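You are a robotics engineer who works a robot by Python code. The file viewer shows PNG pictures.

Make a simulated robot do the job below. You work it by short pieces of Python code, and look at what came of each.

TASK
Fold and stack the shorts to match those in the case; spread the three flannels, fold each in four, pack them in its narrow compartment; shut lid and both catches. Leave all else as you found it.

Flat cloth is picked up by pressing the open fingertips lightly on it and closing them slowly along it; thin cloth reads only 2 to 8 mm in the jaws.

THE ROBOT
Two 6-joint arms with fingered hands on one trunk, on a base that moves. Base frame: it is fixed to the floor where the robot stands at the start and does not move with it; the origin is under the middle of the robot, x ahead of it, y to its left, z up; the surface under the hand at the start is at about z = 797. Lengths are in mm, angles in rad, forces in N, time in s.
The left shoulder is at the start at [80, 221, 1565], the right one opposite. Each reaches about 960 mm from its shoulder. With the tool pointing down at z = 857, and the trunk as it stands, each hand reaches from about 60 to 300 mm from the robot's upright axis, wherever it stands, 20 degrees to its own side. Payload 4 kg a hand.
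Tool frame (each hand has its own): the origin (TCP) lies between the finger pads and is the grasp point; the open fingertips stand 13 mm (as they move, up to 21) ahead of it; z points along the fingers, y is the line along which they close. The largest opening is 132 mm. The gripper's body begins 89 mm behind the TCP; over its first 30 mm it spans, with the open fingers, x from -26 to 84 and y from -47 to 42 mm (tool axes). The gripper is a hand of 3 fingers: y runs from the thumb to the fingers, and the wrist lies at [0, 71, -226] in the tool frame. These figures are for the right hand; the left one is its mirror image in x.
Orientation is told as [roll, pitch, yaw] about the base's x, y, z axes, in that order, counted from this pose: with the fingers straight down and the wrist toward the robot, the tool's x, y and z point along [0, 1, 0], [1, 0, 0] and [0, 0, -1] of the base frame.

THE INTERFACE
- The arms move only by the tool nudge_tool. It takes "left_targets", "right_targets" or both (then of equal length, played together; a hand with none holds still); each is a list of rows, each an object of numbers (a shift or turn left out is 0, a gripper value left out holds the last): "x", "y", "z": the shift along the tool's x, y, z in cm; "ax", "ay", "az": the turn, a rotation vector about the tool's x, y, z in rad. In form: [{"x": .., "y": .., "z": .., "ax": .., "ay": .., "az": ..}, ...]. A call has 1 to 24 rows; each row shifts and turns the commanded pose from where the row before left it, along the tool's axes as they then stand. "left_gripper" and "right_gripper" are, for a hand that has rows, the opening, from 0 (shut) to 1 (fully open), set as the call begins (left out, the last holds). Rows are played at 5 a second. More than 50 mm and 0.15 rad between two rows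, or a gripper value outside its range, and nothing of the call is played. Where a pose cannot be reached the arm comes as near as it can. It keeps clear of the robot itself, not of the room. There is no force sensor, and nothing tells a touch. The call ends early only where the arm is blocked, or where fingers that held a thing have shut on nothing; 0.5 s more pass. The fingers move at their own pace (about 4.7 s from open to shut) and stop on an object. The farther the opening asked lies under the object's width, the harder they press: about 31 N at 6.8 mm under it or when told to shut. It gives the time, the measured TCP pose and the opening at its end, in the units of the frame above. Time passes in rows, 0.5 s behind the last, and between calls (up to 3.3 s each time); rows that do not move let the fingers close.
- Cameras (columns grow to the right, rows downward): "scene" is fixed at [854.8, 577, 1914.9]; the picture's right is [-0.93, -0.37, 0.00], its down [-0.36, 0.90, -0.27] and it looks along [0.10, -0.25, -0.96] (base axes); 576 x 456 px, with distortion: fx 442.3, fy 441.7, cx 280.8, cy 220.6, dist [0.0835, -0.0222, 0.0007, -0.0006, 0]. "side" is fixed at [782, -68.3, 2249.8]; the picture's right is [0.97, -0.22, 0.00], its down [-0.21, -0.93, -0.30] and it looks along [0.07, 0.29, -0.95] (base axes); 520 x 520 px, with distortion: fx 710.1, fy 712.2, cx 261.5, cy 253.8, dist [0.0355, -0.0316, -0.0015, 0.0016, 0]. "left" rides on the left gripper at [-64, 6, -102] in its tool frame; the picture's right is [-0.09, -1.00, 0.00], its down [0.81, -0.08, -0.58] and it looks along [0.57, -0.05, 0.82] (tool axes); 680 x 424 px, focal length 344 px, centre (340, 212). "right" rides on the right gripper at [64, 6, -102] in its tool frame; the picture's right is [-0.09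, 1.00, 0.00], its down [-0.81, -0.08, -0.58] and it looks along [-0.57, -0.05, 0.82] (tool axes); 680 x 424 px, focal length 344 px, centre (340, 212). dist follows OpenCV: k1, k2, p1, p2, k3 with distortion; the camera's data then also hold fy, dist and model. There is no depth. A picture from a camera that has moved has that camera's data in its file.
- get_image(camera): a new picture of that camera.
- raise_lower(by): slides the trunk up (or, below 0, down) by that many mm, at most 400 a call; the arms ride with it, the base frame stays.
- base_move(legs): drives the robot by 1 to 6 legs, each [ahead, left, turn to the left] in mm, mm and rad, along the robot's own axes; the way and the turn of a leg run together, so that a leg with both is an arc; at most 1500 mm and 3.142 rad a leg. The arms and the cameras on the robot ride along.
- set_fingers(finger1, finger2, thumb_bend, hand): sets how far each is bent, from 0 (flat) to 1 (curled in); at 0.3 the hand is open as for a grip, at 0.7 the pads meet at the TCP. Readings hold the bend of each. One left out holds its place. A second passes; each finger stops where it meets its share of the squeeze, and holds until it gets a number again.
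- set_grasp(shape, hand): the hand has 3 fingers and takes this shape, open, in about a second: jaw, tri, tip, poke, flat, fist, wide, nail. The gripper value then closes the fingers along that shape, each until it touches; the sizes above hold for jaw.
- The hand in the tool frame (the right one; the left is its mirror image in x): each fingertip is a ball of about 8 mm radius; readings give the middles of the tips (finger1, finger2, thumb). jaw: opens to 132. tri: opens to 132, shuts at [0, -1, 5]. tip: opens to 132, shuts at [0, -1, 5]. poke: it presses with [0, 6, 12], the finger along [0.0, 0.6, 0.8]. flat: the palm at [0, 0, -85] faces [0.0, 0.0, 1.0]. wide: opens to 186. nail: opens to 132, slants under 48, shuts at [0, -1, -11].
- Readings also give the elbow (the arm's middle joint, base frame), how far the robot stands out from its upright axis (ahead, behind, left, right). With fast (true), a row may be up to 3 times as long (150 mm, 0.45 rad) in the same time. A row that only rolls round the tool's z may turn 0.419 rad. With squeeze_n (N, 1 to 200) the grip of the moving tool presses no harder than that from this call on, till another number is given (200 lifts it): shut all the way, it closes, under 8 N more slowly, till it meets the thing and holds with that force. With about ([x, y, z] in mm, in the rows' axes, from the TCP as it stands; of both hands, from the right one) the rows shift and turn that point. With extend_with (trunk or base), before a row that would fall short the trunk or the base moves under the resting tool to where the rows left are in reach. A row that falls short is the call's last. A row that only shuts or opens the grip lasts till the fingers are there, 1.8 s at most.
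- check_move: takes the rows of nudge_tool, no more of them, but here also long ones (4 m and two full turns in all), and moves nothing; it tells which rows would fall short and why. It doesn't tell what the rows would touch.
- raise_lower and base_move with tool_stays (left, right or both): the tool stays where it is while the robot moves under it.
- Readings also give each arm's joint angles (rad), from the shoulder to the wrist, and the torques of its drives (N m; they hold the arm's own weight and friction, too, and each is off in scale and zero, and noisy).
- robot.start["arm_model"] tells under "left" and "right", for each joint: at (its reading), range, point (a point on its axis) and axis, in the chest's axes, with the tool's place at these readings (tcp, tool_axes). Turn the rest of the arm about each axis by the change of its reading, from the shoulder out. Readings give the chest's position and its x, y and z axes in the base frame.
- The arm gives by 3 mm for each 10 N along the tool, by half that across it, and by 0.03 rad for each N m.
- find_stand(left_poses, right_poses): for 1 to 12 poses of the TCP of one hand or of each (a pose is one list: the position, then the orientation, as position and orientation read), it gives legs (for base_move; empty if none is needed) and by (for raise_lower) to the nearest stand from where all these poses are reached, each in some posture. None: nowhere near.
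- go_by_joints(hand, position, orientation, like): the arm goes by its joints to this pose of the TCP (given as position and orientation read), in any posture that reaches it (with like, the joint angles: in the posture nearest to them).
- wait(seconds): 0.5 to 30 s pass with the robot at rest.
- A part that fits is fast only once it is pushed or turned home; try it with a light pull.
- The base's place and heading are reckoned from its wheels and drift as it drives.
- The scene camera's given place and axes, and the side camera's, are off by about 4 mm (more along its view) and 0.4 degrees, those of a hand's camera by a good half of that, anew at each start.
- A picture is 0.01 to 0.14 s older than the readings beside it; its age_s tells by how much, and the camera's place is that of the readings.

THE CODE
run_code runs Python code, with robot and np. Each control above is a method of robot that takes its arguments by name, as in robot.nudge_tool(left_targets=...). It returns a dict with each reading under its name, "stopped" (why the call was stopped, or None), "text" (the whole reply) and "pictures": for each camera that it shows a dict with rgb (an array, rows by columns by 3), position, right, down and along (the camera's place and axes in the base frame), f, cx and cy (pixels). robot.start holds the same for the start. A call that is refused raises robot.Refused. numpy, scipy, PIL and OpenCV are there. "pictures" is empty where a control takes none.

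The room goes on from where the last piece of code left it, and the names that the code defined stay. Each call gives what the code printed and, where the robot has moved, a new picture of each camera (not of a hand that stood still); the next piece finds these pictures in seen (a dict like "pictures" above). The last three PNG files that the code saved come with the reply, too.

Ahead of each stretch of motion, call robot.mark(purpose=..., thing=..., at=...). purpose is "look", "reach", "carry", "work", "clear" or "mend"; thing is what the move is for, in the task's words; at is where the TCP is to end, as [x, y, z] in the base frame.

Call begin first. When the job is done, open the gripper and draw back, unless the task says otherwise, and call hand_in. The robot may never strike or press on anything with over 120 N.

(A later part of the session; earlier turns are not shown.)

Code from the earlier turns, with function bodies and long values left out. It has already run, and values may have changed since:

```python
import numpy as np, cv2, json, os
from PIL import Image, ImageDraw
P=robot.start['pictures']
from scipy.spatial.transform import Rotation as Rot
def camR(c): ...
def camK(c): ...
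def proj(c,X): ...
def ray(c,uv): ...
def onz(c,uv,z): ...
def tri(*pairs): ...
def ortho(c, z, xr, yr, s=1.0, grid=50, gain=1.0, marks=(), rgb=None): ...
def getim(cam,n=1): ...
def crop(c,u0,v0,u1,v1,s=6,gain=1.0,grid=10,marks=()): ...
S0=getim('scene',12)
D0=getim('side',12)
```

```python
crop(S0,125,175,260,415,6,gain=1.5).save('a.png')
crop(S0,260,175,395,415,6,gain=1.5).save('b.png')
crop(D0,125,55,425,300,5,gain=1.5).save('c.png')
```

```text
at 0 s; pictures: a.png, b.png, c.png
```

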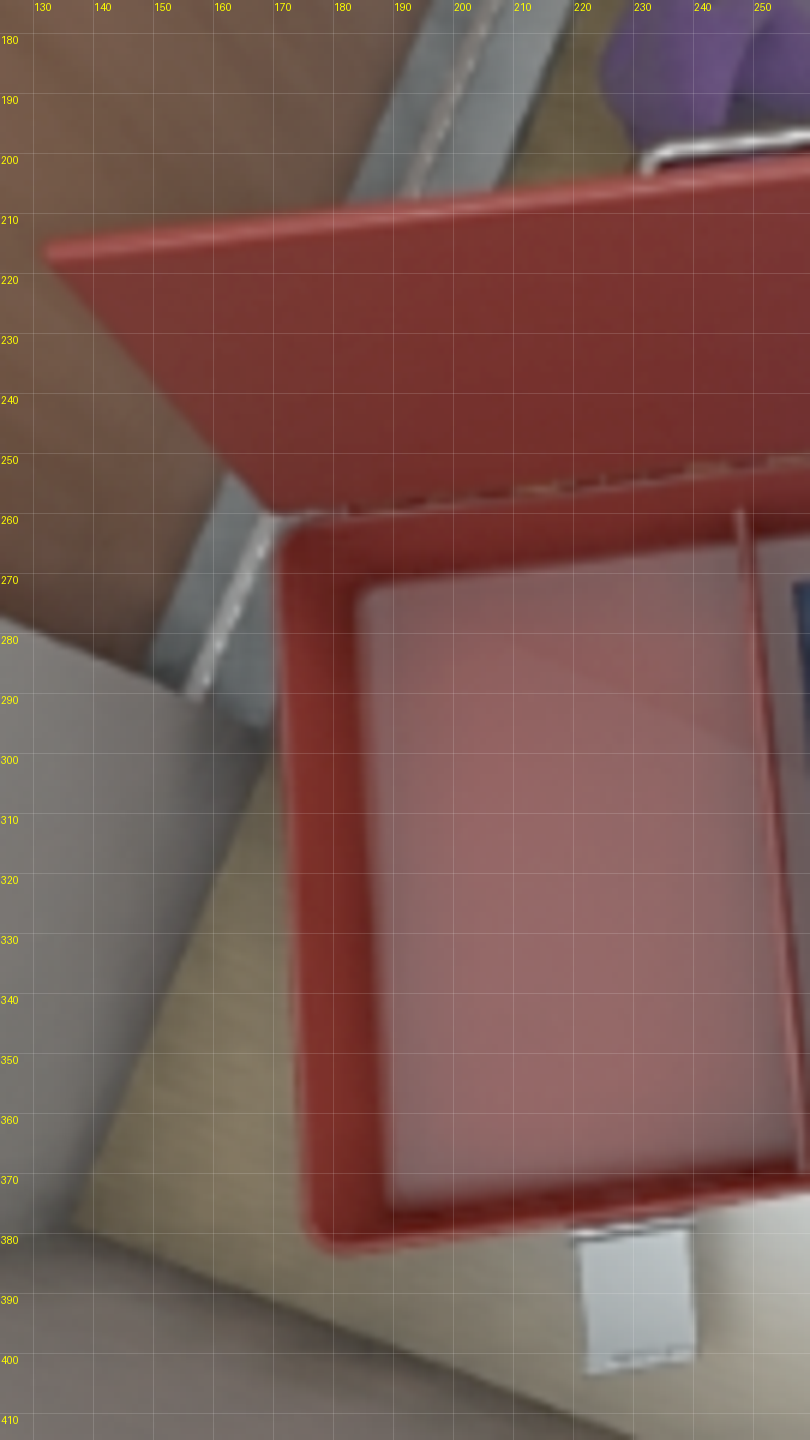

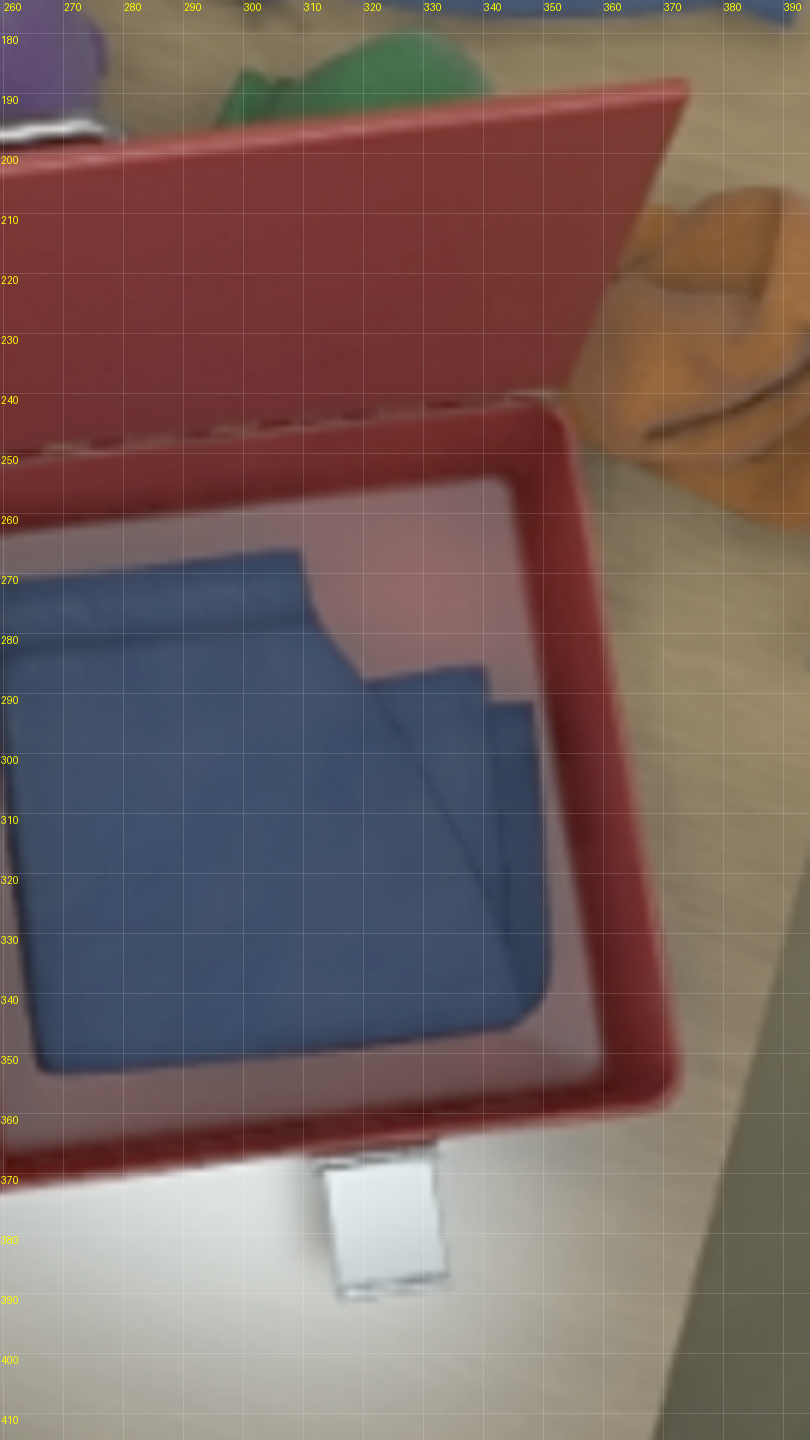

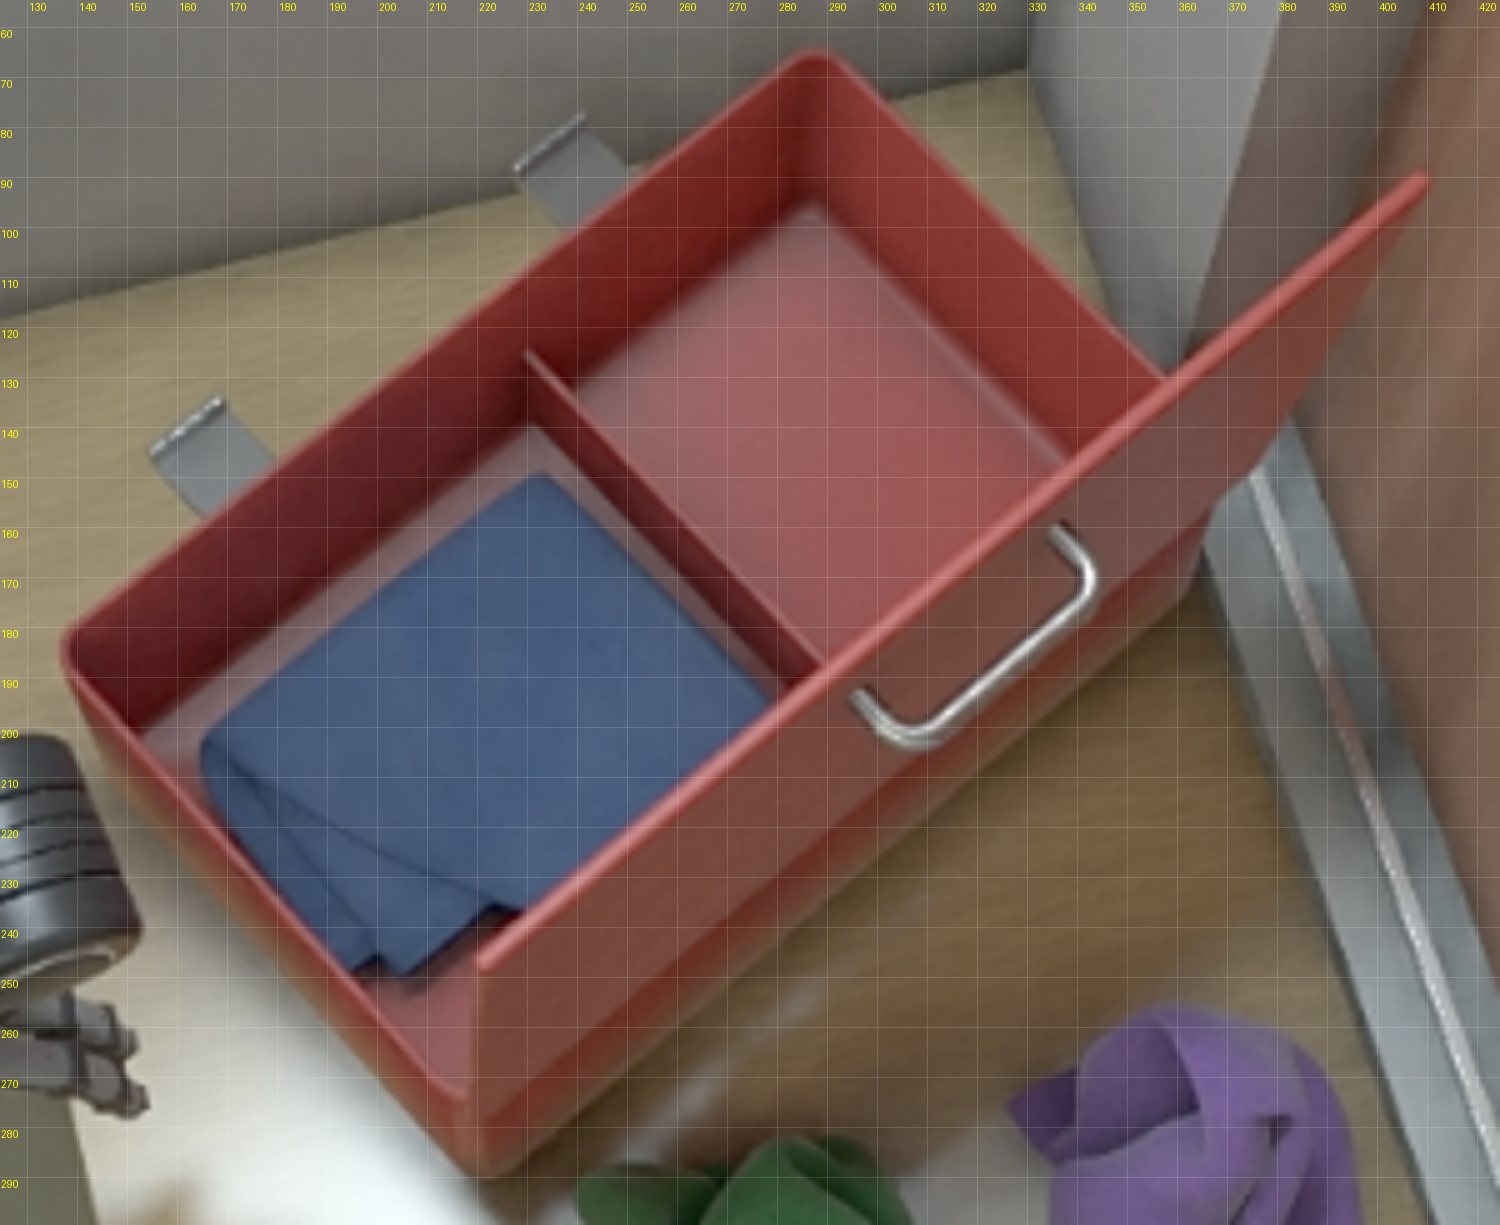

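```python
pts={'lid far top':((131.5,216),(410,90)),'lid near top':((374,188.5),(220.5,247)),
'rim front far':((176.5,382),(288,64.5)),'rim front near':((371.5,358),(137,184)),'rim back near':((352,242.5),(217,274)),
'div top front':((258.3,370),(230,125)),'floor front far':((188.5,375.5),(287,95.5)),
'catchF tip far':((240.2-18,403.5),(241,77.5)),'catchF tip near':((240.2,401),(227.3,88.5)),
'catchN tip far':((316,391),(169,134)),'catchN tip near':((334.3,388.5),(154,145)),
'ref corner':((266,353),(233,149)),'ref hem1':((340.5,285.5),(205,250)),
'handle far':((233,200.5),(343,170)),'handle near':((276,195.5),(307,203)),
'sh hemL out':((265.7,162),(372.5,331.3)),'sh crotch':((339.5,110.8),(336.5,454.5)),'sh waist L':((391.7,178.5),(222.7,406.3)),'sh hemL in':((292.5,103.3),(397,426.3)),'sh hemR in':((299.8,86.7),(404.7,455.3)),
'table far corner':((137,379),(330,68.5))}
T={}
for k,(a,b) in pts.items():
    T[k],e=tri((S0,a),(D0,b)); print(k,T[k],e)
R0=robot.start['pictures']['right']
print('waist R', tri((S0,(423.5,94)),(R0,(405,102))), onz(R0,(405,102),799), onz(S0,(423.5,94),799))
crop(R0,280,0,680,424,3,gain=1.4,grid=20).save('a.png')
```

```text
lid far top [1163.8  475.3 1192.4] [1.9, 1.9]
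lid near top [ 798.5  277.2 1191.8] [2.6, 2.6]
rim front far [1024.6  723.6  934.5] [3.0, 3.0]
rim front near [665.1 531.  926.6] [1.8, 1.8]
rim back near [784.  310.7 930.4] [2.6, 2.6]
div top front [879.1 645.5 872.4] [2.1, 2.1]
floor front far [1025.9  719.1  814.2] [3.2, 3.2]
catchF tip far [923.2 730.8 908.8] [2.1, 2.1]
catchF tip near [889.8 713.3 905.8] [2.5, 2.5]
catchN tip far [748.5 636.7 904.7] [2.4, 2.4]
catchN tip near [714.1 617.7 906.9] [2.9, 2.9]
ref corner [876.8 607.5 833.8] [3.0, 3.0]
ref hem1 [769.1 395.7 831.8] [1.5, 1.5]
handle far [1026.2  376.6 1152.4] [1.5, 1.5]
handle near [ 956.6  336.2 1143.2] [3.5, 3.5]
sh hemL out [1066.5  154.7  812.1] [0.1, 0.1]
sh crotch [933.7 -62.8 809.7] [0.6, 0.6]
sh waist L [737.4  76.1 812.8] [1.3, 1.3]
sh hemL in [1063.6  -37.7  807.7] [0.5, 0.5]
sh hemR in [1063.1  -93.7  807.5] [0.8, 0.8]
table far corner [1138.   769.8  804. ] [0.7, 0.7]
waist R (array([ 732. , -189.1,  813.2]), [5.0, 5.0]) [ 730.03054015 -190.48686277  799.        ] [ 734.16408577 -202.88144174  799.        ]
at 0 s; pictures: a.png
```

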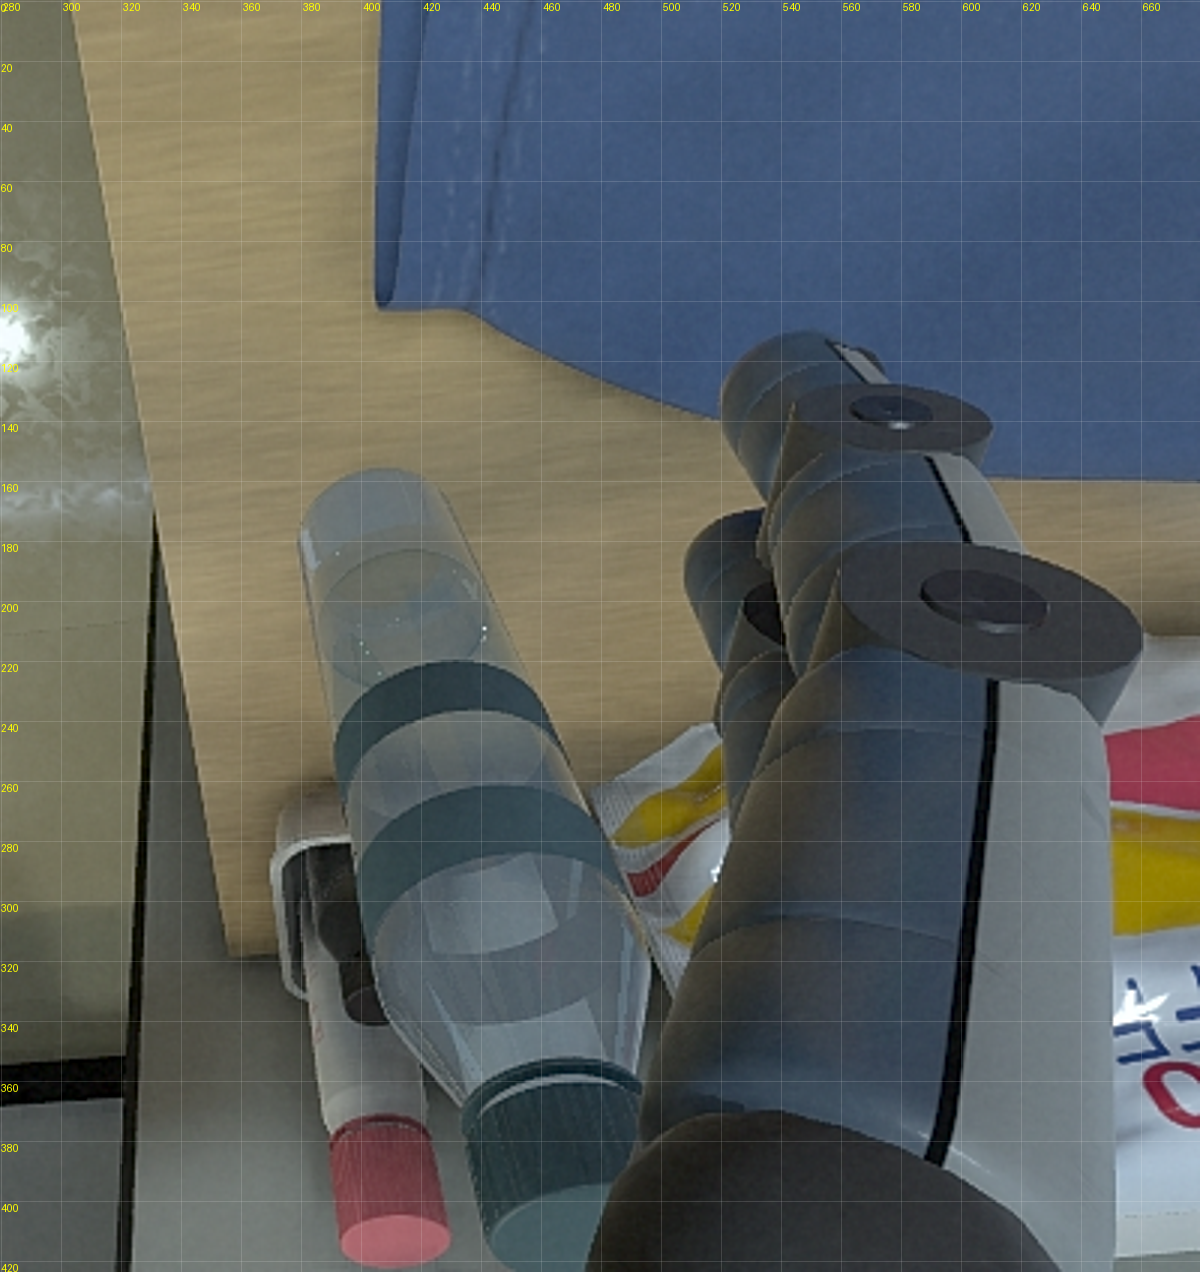

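```python
from scipy.optimize import least_squares
AM=robot.start['arm_model']
B0=np.array([[0,1,0],[1,0,0],[0,0,-1.]]).T   # columns: tool x,y,z
def Rrpy(o): return Rot.from_euler('xyz',o).as_matrix()@B0
def rpy(R): return Rot.from_matrix(R@B0.T).as_euler('xyz')
JI=[0,1,3,4,5,6]
def rod(a,t):
    K=np.array([[0,-a[2],a[1]],[a[2],0,-a[0]],[-a[1],a[0],0]]); return np.eye(3)+np.sin(t)*K+(1-np.cos(t))*K@K
MD={}
for h in ('left','right'):
    m=AM[h]; ax=np.array(m['axis'])[JI]; ax/=np.linalg.norm(ax,axis=1)[:,None]
    U,_,Vt=np.linalg.svd(np.array(m['tool_axes']).T)
    MD[h]=dict(at=np.array(m['at'])[JI],ax=ax,pt=np.array(m['point'])[JI],rng=np.array(m['range'])[JI],tcp=np.array(m['tcp']),R=U@Vt)
def fk(h,q,full=False):
    m=MD[h]; R=np.eye(3); t=np.zeros(3); P=[];A=[]
    for i in range(6):
        P.append(R@m['pt'][i]+t); A.append(R@m['ax'][i])
        Ri=rod(m['ax'][i],q[i]-m['at'][i]); ti=m['pt'][i]-Ri@m['pt'][i]
        t=R@ti+t; R=R@Ri
    p=R@m['tcp']+t; Rt=R@m['R']
    return (p,Rt,np.array(P),np.array(A)) if full else (p,Rt)
def ik(h,p,R,q0,it=60):
    q=np.array(q0,float); lo,hi=MD[h]['rng'].T
    for _ in range(it):
        pp,RR,P,A=fk(h,q,True)
        e=np.r_[(p-pp)/300,Rot.from_matrix(R@RR.T).as_rotvec()]
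        if np.linalg.norm(e)<3e-4: break
        J=np.vstack([np.cross(A,pp-P).T/300,A.T])
        dq=J.T@np.linalg.solve(J@J.T+1e-4*np.eye(6),e); n=np.abs(dq).max()
        if n>0.4: dq*=0.4/n
        q=np.clip(q+dq,lo,hi)
    return q,float(np.linalg.norm(e)), float(np.min(np.minimum(q-lo,hi-q)))
ST=robot.start
def chest(st=None):
    st=st or ST; return np.array(st['chest position']),np.array(st['chest axes']).T
for h in MD:
    c,A=chest(); q=np.array(ST[h+'_joint angles'])[JI]; p,R=fk(h,q); print(h,A@p+c,ST[h+'_position'],rpy(A@R))
for z in (0,250,350):
    print(z,'base front',onz(S0,(465,290),z).round(),onz(S0,(500,222),z).round(),onz(D0,(62,470),z).round(),'bin',onz(D0,(124,415),z).round(),onz(D0,(158,361),z).round(),onz(D0,(181,460),z).round())
print(tri((S0,(508,303)),(D0,(16,456))))
ortho(S0,300,(-100,900),(-600,950),.8,gain=2,grid=100).save('a.png')
ortho(D0,300,(-100,900),(-600,950),.8,gain=2,grid=100).save('b.png')
ortho(R0,0,(-100,900),(-1200,350),.8,gain=2,grid=100).save('c.png')
```

```text
left [578.31902079 352.90709088 928.53090342] [582.3, 353.2, 926.4] [-0.00115692 -0.00196674  0.00208976]
right [ 664.28469388 -139.43740197 1051.34551655] [668.8, -138.8, 1049.0] [-0.00081953 -0.00098395  0.00070616]
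0 base front [212.  77.   0.] [ 151. -270.    0.] [198.  83.  -0.] bin [407. 201.   0.] [540. 341.   0.] [553.  31.   0.]
250 base front [296. 142. 250.] [ 243. -160.  250.] [263.  67. 250.] bin [449. 171. 250.] [567. 296. 250.] [579.  20. 250.]
350 base front [330. 168. 350.] [ 280. -116.  350.] [289.  60. 350.] bin [465. 159. 350.] [578. 278. 350.] [589.  15. 350.]
(array([146.5, 130.6, 254.6]), [1.9, 1.9])
at 0 s; pictures: a.png, b.png, c.png
```

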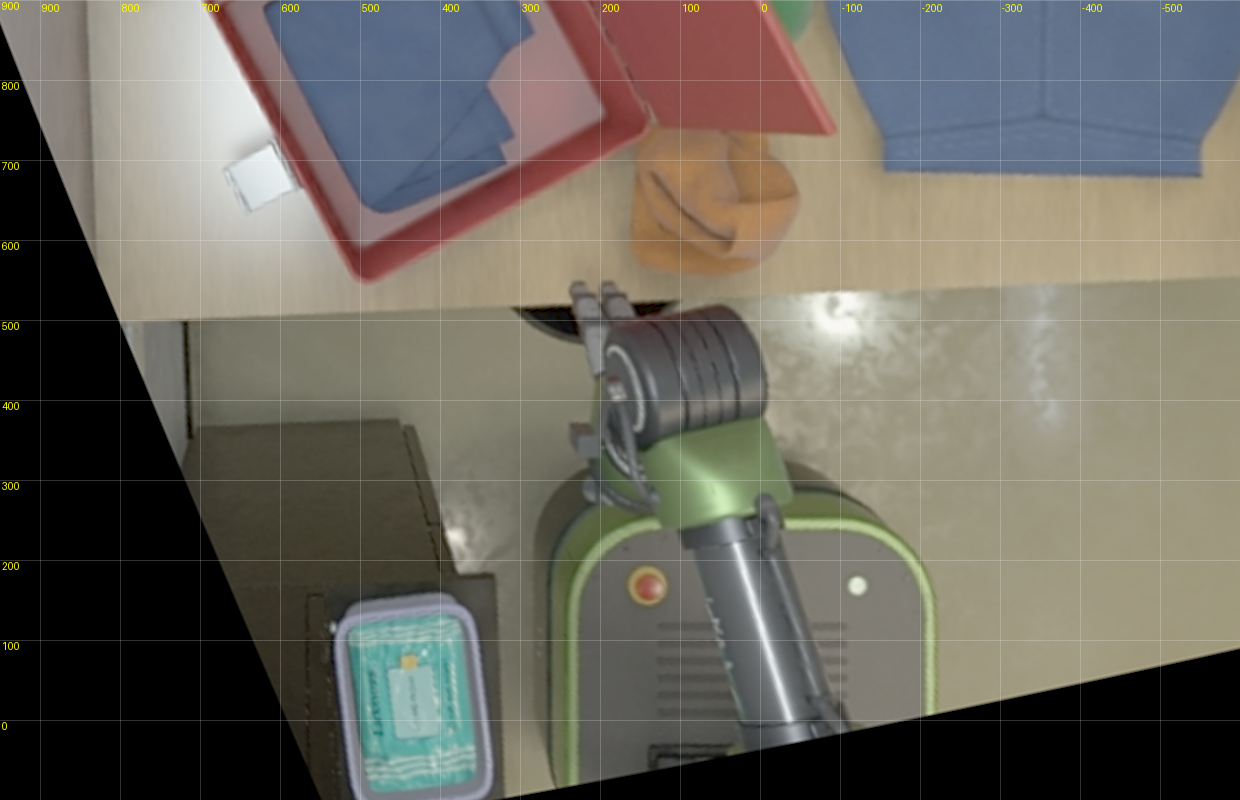

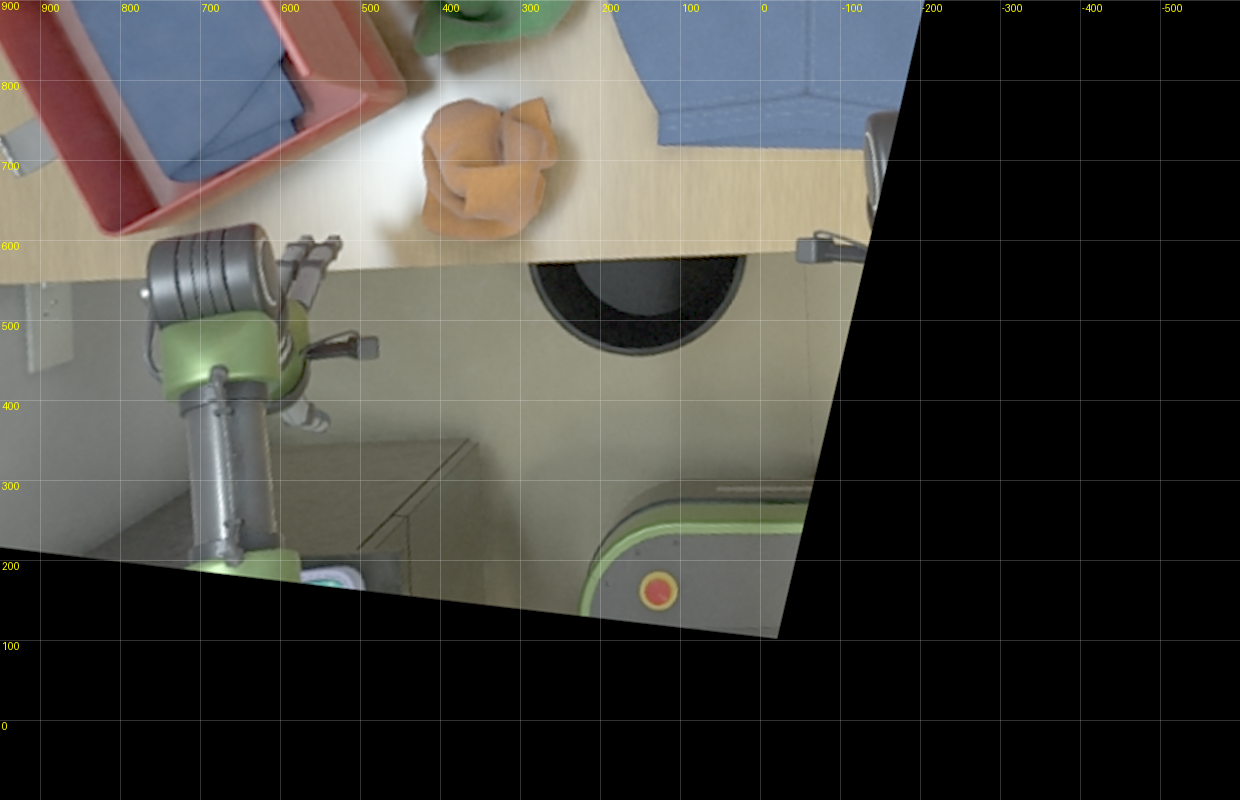

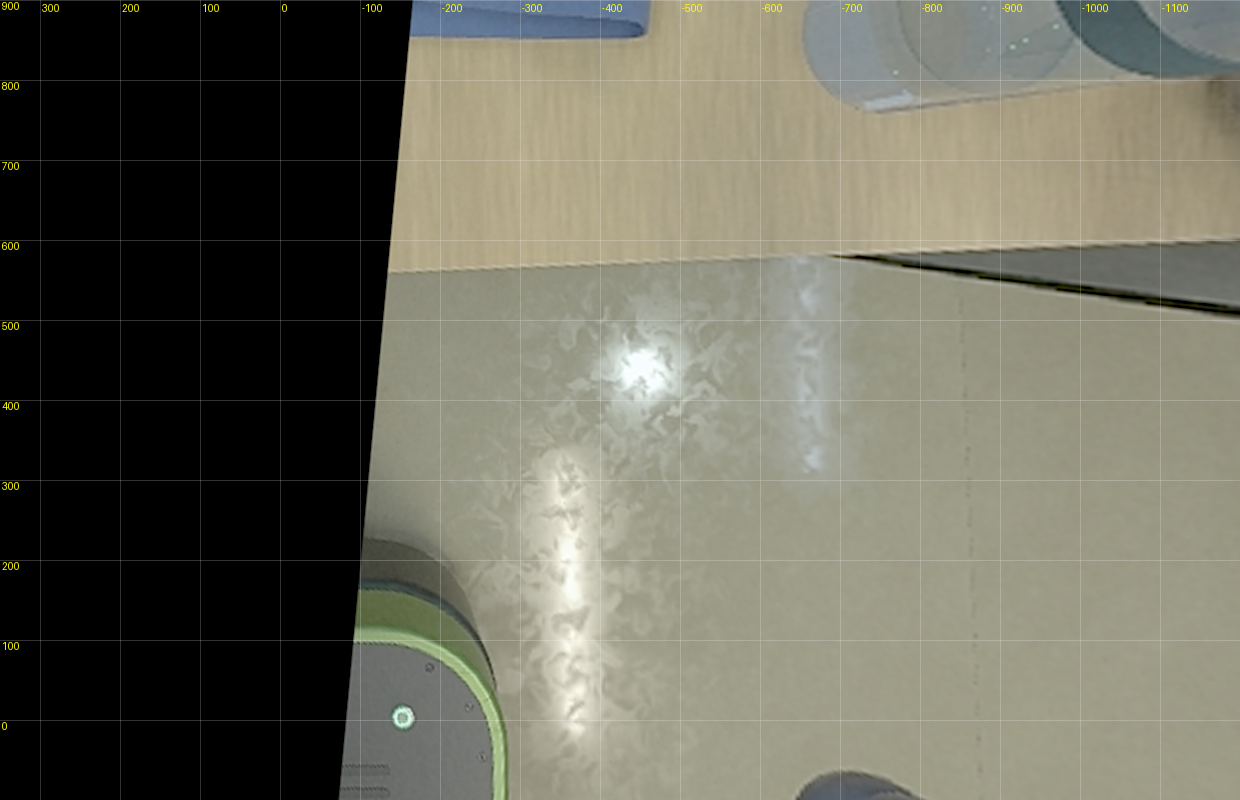

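```python
crop(D0,110,345,200,475,7,gain=2.5).save('a.png')
crop(S0,385,235,440,325,9,gain=2.5).save('b.png')
crop(D0,150,245,410,375,6,gain=1.5,grid=0).save('c.png')
print('table right corner',onz(R0,(355,318),797),onz(R0,(303,0),797))
print('bottle base',onz(R0,(406,182),797),onz(S0,(433,68),797))
for z in (980,1000,1020): print(z,onz(R0,(480,420),z))
print(onz(R0,(330,175),0),onz(R0,(322,420),900))
print('bag',onz(R0,(478,262),797),onz(R0,(660,212),797),onz(S0,(380,22),797),onz(S0,(330,12),797))
```

```text
table right corner [ 655.80543987 -533.04847217  797.        ] [639.74900887 -92.99081161 797.        ]
bottle base [ 733.05012108 -286.56443376  797.        ] [ 733.93879361 -292.77321903  797.        ]
980 [ 786.27268483 -476.39710268  980.        ]
1000 [ 773.25833573 -429.34480997 1000.        ]
1020 [ 760.24398662 -382.29251726 1020.        ]
[ 575.15165111 -707.68347917    0.        ] [ 593.386221  -643.2567515  900.       ]
bag [ 835.83722512 -425.83971365  797.        ] [1051.48270488 -359.2988318   797.        ] [ 923.17513582 -383.9871291   797.        ] [1071.83067271 -363.41915835  797.        ]
at 0 s; pictures: a.png, b.png, c.png
```

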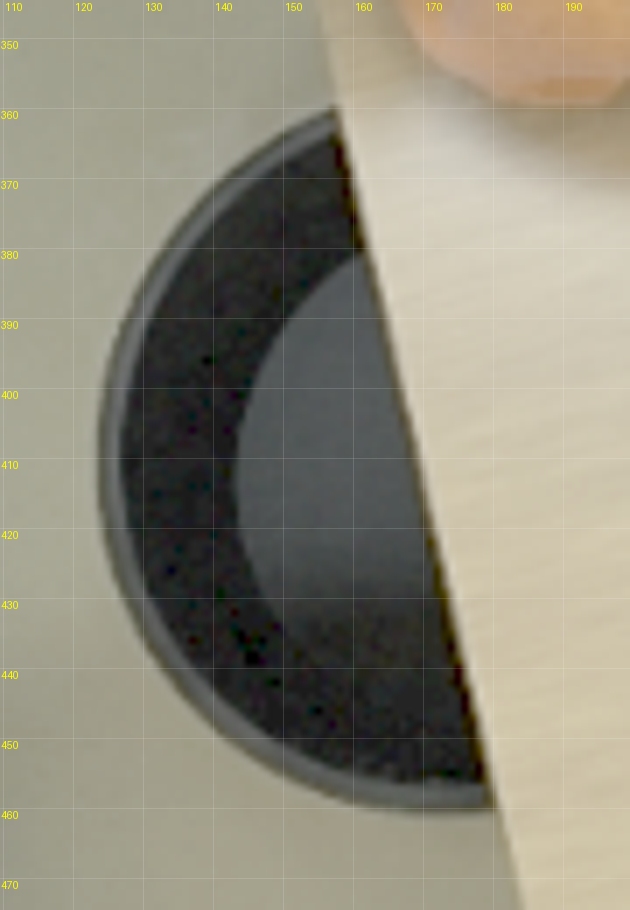

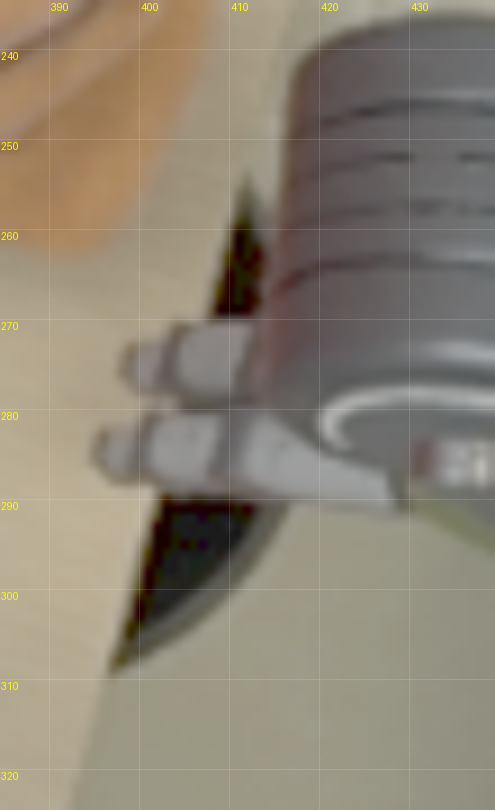

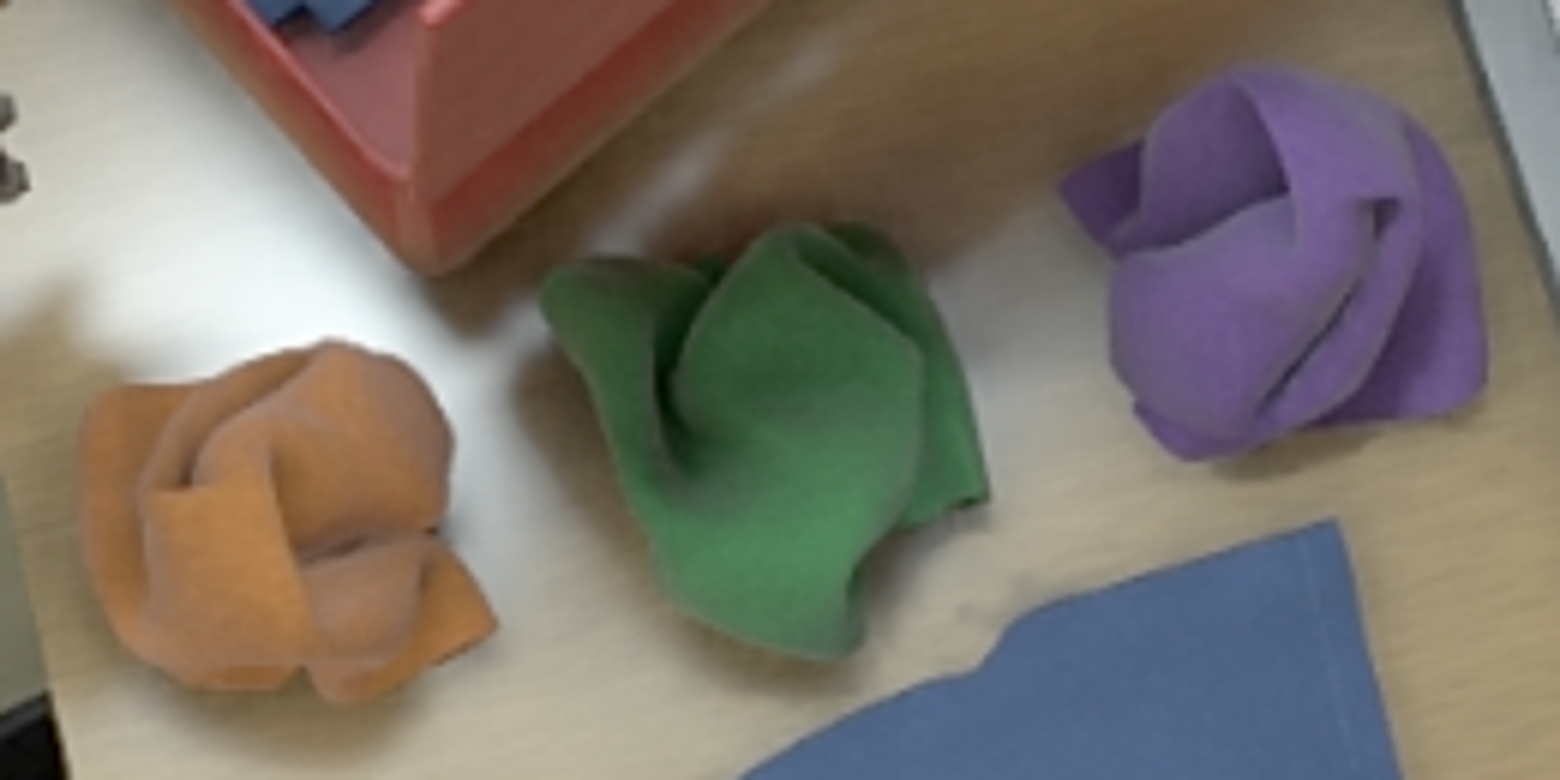

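```python
pd=[(158,360),(140,369.5),(128,387),(123.4,410),(128,433),(140,449),(160,459),(179,460)]
ps=[(396.5,309.5),(410,300.5),(416.5,291),(412,253.5)]
def res(x):
    return [np.linalg.norm(onz(c,p,x[3])[:2]-x[:2])-x[2] for c,L in((D0,pd),(S0,ps)) for p in L]
r=least_squares(res,[600,160,130,250]); print(r.x,np.round(r.fun,1))
# IK helper for a hypothetical stand
def stand(bx,by,th,zc):
    A=Rot.from_euler('z',th).as_matrix()@np.array([[1,0,0.0039],[0,1,0],[-0.0039,0,1]]); return np.array([bx+8*np.cos(th),by+8*np.sin(th),zc]),A
def ori(yaw,tilt=0,taz=0):
    # fingers lean by tilt toward azimuth taz (tips lead), hand turned by yaw (deg)
    ax=np.array([np.sin(np.radians(taz)),-np.cos(np.radians(taz)),0])
    return rod(ax,np.radians(tilt))@Rrpy([0,0,np.radians(yaw)])
def solve(h,p,R,cA,q0=None):
    c,A=cA; pl=A.T@(np.array(p,float)-c)-np.array([4,0,-2]); Rl=A.T@R
    seeds=[q0] if q0 is not None else []
    if q0 is None:
        s=1 if h=='left' else -1
        az=np.arctan2(pl[1]-s*221,pl[0]-74)
        for q7 in (0,1.5,-1.5,2.7,-2.7):
            seeds.append([s*az,1.0,0.9,0,-1.5,q7])
    best=None
    for sd in seeds:
        q,e,m=ik(h,pl,Rl,sd)
        if best is None or (e<1e-3,m if e<1e-3 else -e)>(best[1]<1e-3,best[2] if best[1]<1e-3 else -best[1]): best=(q,e,m)
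        if e<1e-3 and q[4]<0: break
    return best
for zc in (1450,1350,1250,1150):
  for tilt in (0,15,30):
    out=[]
    for yaw in (0,45,90,135,165):
        ok=[d for d in range(250,1000,25) if solve('left',[82+d,221,805],ori(yaw,tilt),stand(0,0,0,zc))[1]<1e-3]
        out.append((yaw,(ok[0],ok[-1]) if ok else None))
    print(zc,tilt,out)
```

```text
[578.24093118 172.52754529 148.40122779 145.86006066] [-1.6  3.4  1.7 -0.   1.5  1.7  0.1 -0.5 -0.3 -2.7 -2.7 -0.6]
1450 0 [(0, (500, 500)), (45, (450, 525)), (90, (250, 575)), (135, (250, 625)), (165, (250, 650))]
1450 15 [(0, (250, 575)), (45, (250, 600)), (90, (250, 625)), (135, (250, 675)), (165, (250, 675))]
1450 30 [(0, (250, 625)), (45, (250, 650)), (90, (250, 675)), (135, (250, 700)), (165, (250, 700))]
1350 0 [(0, None), (45, (575, 575)), (90, (250, 625)), (135, (250, 675)), (165, (250, 700))]
1350 15 [(0, (600, 625)), (45, (550, 650)), (90, (250, 700)), (135, (250, 725)), (165, (250, 750))]
1350 30 [(0, (250, 700)), (45, (250, 700)), (90, (250, 725)), (135, (250, 775)), (165, (250, 775))]
1250 0 [(0, None), (45, None), (90, (500, 675)), (135, (250, 725)), (165, (250, 750))]
1250 15 [(0, (675, 675)), (45, (650, 700)), (90, (250, 725)), (135, (250, 775)), (165, (275, 800))]
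1250 30 [(0, (675, 725)), (45, (600, 750)), (90, (250, 775)), (135, (250, 825)), (165, (250, 825))]
1150 0 [(0, None), (45, None), (90, (625, 700)), (135, (325, 750)), (165, (325, 775))]
1150 15 [(0, None), (45, None), (90, (525, 750)), (135, (350, 800)), (165, (375, 825))]
1150 30 [(0, (750, 750)), (45, (700, 775)), (90, (350, 800)), (135, (375, 850)), (165, (400, 850))]
at 0 s; pictures: none, as the robot has not moved
```

```python
def P6(p,R): return [float(x) for x in list(p)+list(rpy(R))]
def fs(**k):
    r=robot.find_stand(**k); print(r['text'] if r else r)
fs(left_poses=[P6([1045,130,805],ori(100)),P6([1040,-265,815],ori(100))], right_poses=[P6([755,55,805],ori(-100)),P6([750,-180,815],ori(-100))])
fs(left_poses=[P6([990,570,830],ori(170))])
fs(left_poses=[P6([1080,250,850],ori(150))])
fs(left_poses=[P6([900,750,920],ori(170))])
fs(left_poses=[P6([1120,0,850],ori(90))])
```

```text
legs: None
by: None
legs: None
by: None
legs: [[375.0, -300.0, 0.0], [0.0, 0.0, -0.262]]
by: -500.0
legs: None
by: None
legs: [[375.0, -300.0, 0.0], [0.0, 0.0, -0.262]]
by: -300.0
at 0 s; pictures: scene, side
```

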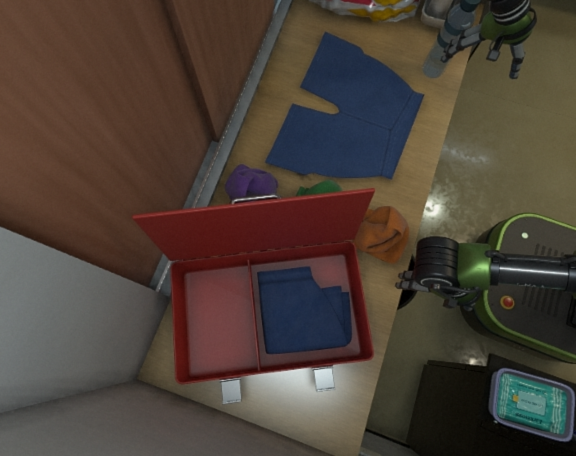

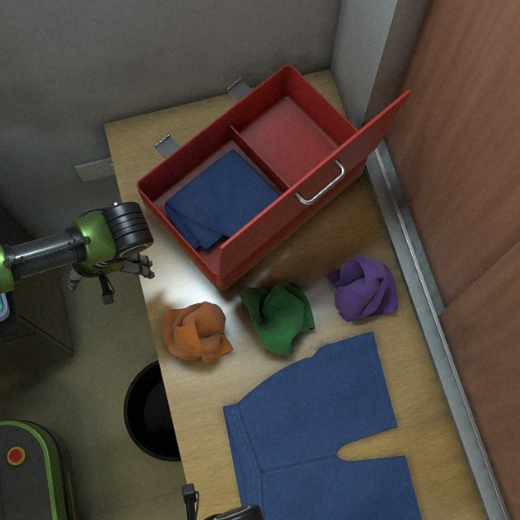

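```python
def fs(tag,**k):
    r=robot.find_stand(**k); print(tag,r['text'].replace('\n',' '))
for t in (15,30,45):
    fs(('narrow',t),left_poses=[P6([990,570,830],ori(170,t,25))])
    fs(('narrow2',t),left_poses=[P6([990,570,830],ori(-130,t,25))])
    fs(('catch',t),left_poses=[P6([905,730,910],ori(170,t,35))])
    fs(('shorts',t),left_poses=[P6([1045,130,805],ori(100,t)),P6([1040,-265,815],ori(100,t))], right_poses=[P6([755,55,805],ori(-100,t)),P6([750,-180,815],ori(-100,t))])
fs('a',left_poses=[P6([1045,130,805],ori(100)),P6([1040,-265,815],ori(100))])
fs('b',right_poses=[P6([755,55,805],ori(-100)),P6([750,-180,815],ori(-100))])
fs('c',right_poses=[P6([1045,130,805],ori(150)),P6([1040,-265,815],ori(150))])
fs('d',left_poses=[P6([800,500,840],ori(150))])
```

```text
('narrow', 15) legs: [[150.0, 0.0, 0.0], [0.0, 0.0, -0.524]] by: -500.0
('narrow2', 15) legs: [[150.0, 0.0, 0.0], [0.0, 0.0, -0.524]] by: -500.0
('catch', 15) legs: None by: None
('shorts', 15) legs: [[375.0, -300.0, 0.0], [0.0, 0.0, -0.262]] by: -300.0
('narrow', 30) legs: [[150.0, 0.0, 0.0], [0.0, 0.0, -0.524]] by: -500.0
('narrow2', 30) legs: [[150.0, 0.0, 0.0], [0.0, 0.0, -0.524]] by: -500.0
('catch', 30) legs: [[150.0, 0.0, 0.0], [0.0, 0.0, -0.262]] by: -400.0
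('shorts', 30) legs: [[225.0, -150.0, 0.0], [0.0, 0.0, -0.262]] by: -500.0
('narrow', 45) legs: [[150.0, 0.0, 0.0], [0.0, 0.0, -0.262]] by: -600.0
('narrow2', 45) legs: [[150.0, 0.0, 0.0], [0.0, 0.0, -0.524]] by: -600.0
('catch', 45) legs: [[75.0, 75.0, 0.0], [0.0, 0.0, -0.262]] by: -500.0
('shorts', 45) legs: [[300.0, -225.0, 0.0]] by: -600.0
a legs: [[375.0, -300.0, 0.0], [0.0, 0.0, -0.262]] by: -300.0
b legs: [[150.0, 0.0, 0.0]] by: -400.0
c legs: [[300.0, -225.0, 0.0], [0.0, 0.0, 1.571]] by: -400.0
d legs: [[150.0, 0.0, 0.0], [0.0, 0.0, -0.262]] by: -400.0
at 0 s; pictures: scene, side
```

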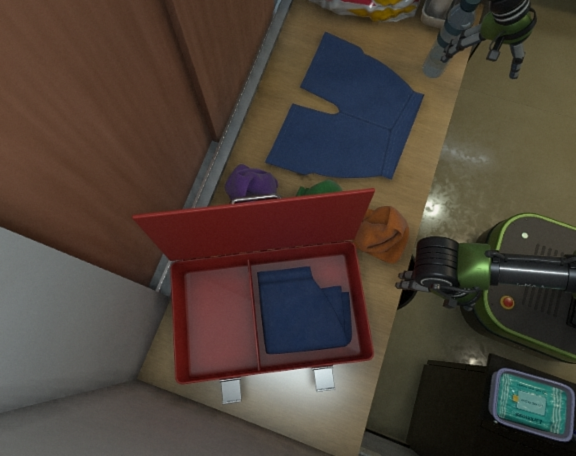

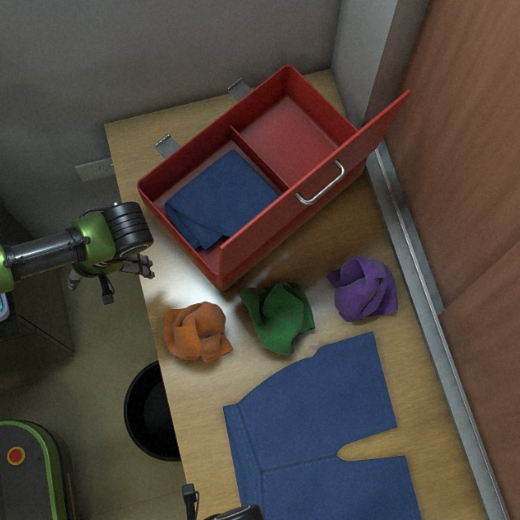

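```python
# case frame: origin hinge near corner, u along the hinge, v toward the catches
cu=np.array([1163.8-798.5,475.3-277.2,0]); cu/=np.linalg.norm(cu); cv=np.array([-cu[1],cu[0],0]); print(np.degrees(np.arctan2(cu[1],cu[0])))
CO=np.array([782.,305.,0])
def C(u,v,z): return CO+u*cu+v*cv+np.array([0,0,z])
def toC(p): d=np.array(p,float)-CO; return np.array([d@cu,d@cv,d[2]])
for k,v in T.items(): print(k,toC(v).round())
def orthoC(c,z,ur=(-40,460),vr=(-40,340),s=2.5,gain=1.5,marks=()):
    us=np.arange(ur[1],ur[0],-1/s); vs=np.arange(vr[1],vr[0],-1/s); V,U=np.meshgrid(vs,us)
    pts=CO+U[...,None]*cu+V[...,None]*cv+np.array([0,0,z]); uv=proj(c,pts).astype(np.float32)
    im=cv2.remap(c['rgb'].astype(np.float32),uv[...,0],uv[...,1],cv2.INTER_CUBIC); im=(255*(np.clip(im,0,255)/255)**(1/gain)).astype(np.uint8)
    I=Image.fromarray(im); d=ImageDraw.Draw(I,'RGBA')
    for u in range(-(-ur[0]//20)*20,ur[1],20): d.line([(0,(ur[1]-u)*s),(I.size[0],(ur[1]-u)*s)],fill=(255,255,255,35)); d.text((2,(ur[1]-u)*s),str(u),fill=(255,255,0,255))
    for v in range(-(-vr[0]//20)*20,vr[1],20): d.line([((vr[1]-v)*s,0),((vr[1]-v)*s,I.size[1])],fill=(255,255,255,35)); d.text(((vr[1]-v)*s+2,2),str(v),fill=(255,255,0,255))
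    for m in marks:
        x,y=(vr[1]-m[1])*s,(ur[1]-m[0])*s; d.ellipse([x-3,y-3,x+3,y+3],outline=(255,0,255,255))
    return I
def hcat(*Is):
    W=sum(i.size[0] for i in Is);H=max(i.size[1] for i in Is);O=Image.new('RGB',(W,H));x=0
    for i in Is: O.paste(i,(x,0)); x+=i.size[0]
    return O
hcat(orthoC(S0,828,s=2.2),orthoC(D0,828,s=2.2)).save('a.png')
def spheres(h,q,cA,w=0):
    c,A=cA; p,R,Pj,Aj=fk(h,q,True); s=-1 if h=='left' else 1
    L=[]
    def seg(a,b,r,n,tag):
        for t in np.linspace(0,1,n): L.append(np.r_[a+(b-a)*t,r,tag])
    seg(Pj[1],Pj[2],55,6,0); L.append(np.r_[Pj[2],62,0])
    seg(Pj[3],Pj[4]+Aj[3]*70,42,5,1); L.append(np.r_[Pj[4]+Aj[3]*60,48,1])
    seg(Pj[4]-Aj[4]*15,Pj[4]+Aj[4]*15,52,2,2)
    t=lambda x,y,z:p+R@np.array([s*x,y,z])
    seg(t(0,45,-195),t(0,10,-152),40,3,2); L.append(np.r_[t(0,0,-118),44,2])
    L.append(np.r_[t(68,6,-112),21,2])
    for x in (12,-12):
        seg(t(x,34,-90),t(x,40+w*.2,-45),12,4,3); seg(t(x,40+w*.2,-45),t(x,8+w/2,5),9,5,3)
    seg(t(0,-34,-90),t(0,-40-w*.2,-45),12,4,3); seg(t(0,-40-w*.2,-45),t(0,-9-w/2,5),9,5,3)
    L=np.array(L); L[:,:3]=(L[:,:3]+np.array([4,0,-2]))@A.T+c; return L
def overlay(cam,Ls,s=3):
    I=Image.fromarray((255*(cam['rgb']/255)**(1/1.5)).astype(np.uint8)).resize((cam['rgb'].shape[1]*s,cam['rgb'].shape[0]*s),Image.BICUBIC); d=ImageDraw.Draw(I)
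    for L in Ls:
        for x in L:
            u,v=(proj(cam,x[:3])+.5)*s; r=x[3]*cam['f']/((x[:3]-cam['position'])@cam['along'])*s
            if r>0: d.ellipse([u-r,v-r,u+r,v+r],outline=(255,255,0))
    return I
Ls=[spheres(h,np.array(ST[h+'_joint angles'])[JI],chest(),132) for h in MD]
overlay(S0,Ls).crop((1100,0,1728,1100)).save('b.png'); overlay(D0,Ls).crop((0,500,700,1000)).save('c.png')
```

```text
28.4707114555402
lid far top [ 417.  -32. 1192.]
lid near top [ 1.000e+00 -3.200e+01  1.192e+03]
rim front far [413. 252. 934.]
rim front near [  5. 254. 927.]
rim back near [  4.   4. 930.]
div top front [248. 253. 872.]
floor front far [412. 248. 814.]
catchF tip far [327. 307. 909.]
catchF tip near [289. 308. 906.]
catchN tip far [129. 308. 905.]
catchN tip near [ 89. 307. 907.]
ref corner [228. 221. 834.]
ref hem1 [ 32.  86. 832.]
handle far [ 249.  -53. 1152.]
handle near [ 168.  -56. 1143.]
sh hemL out [ 178. -268.  812.]
sh crotch [ -42. -396.  810.]
sh waist L [-148. -180.  813.]
sh hemL in [  84. -435.  808.]
sh hemR in [  57. -484.  808.]
table far corner [535. 239. 804.]
at 0 s; pictures: a.png, b.png, c.png
```

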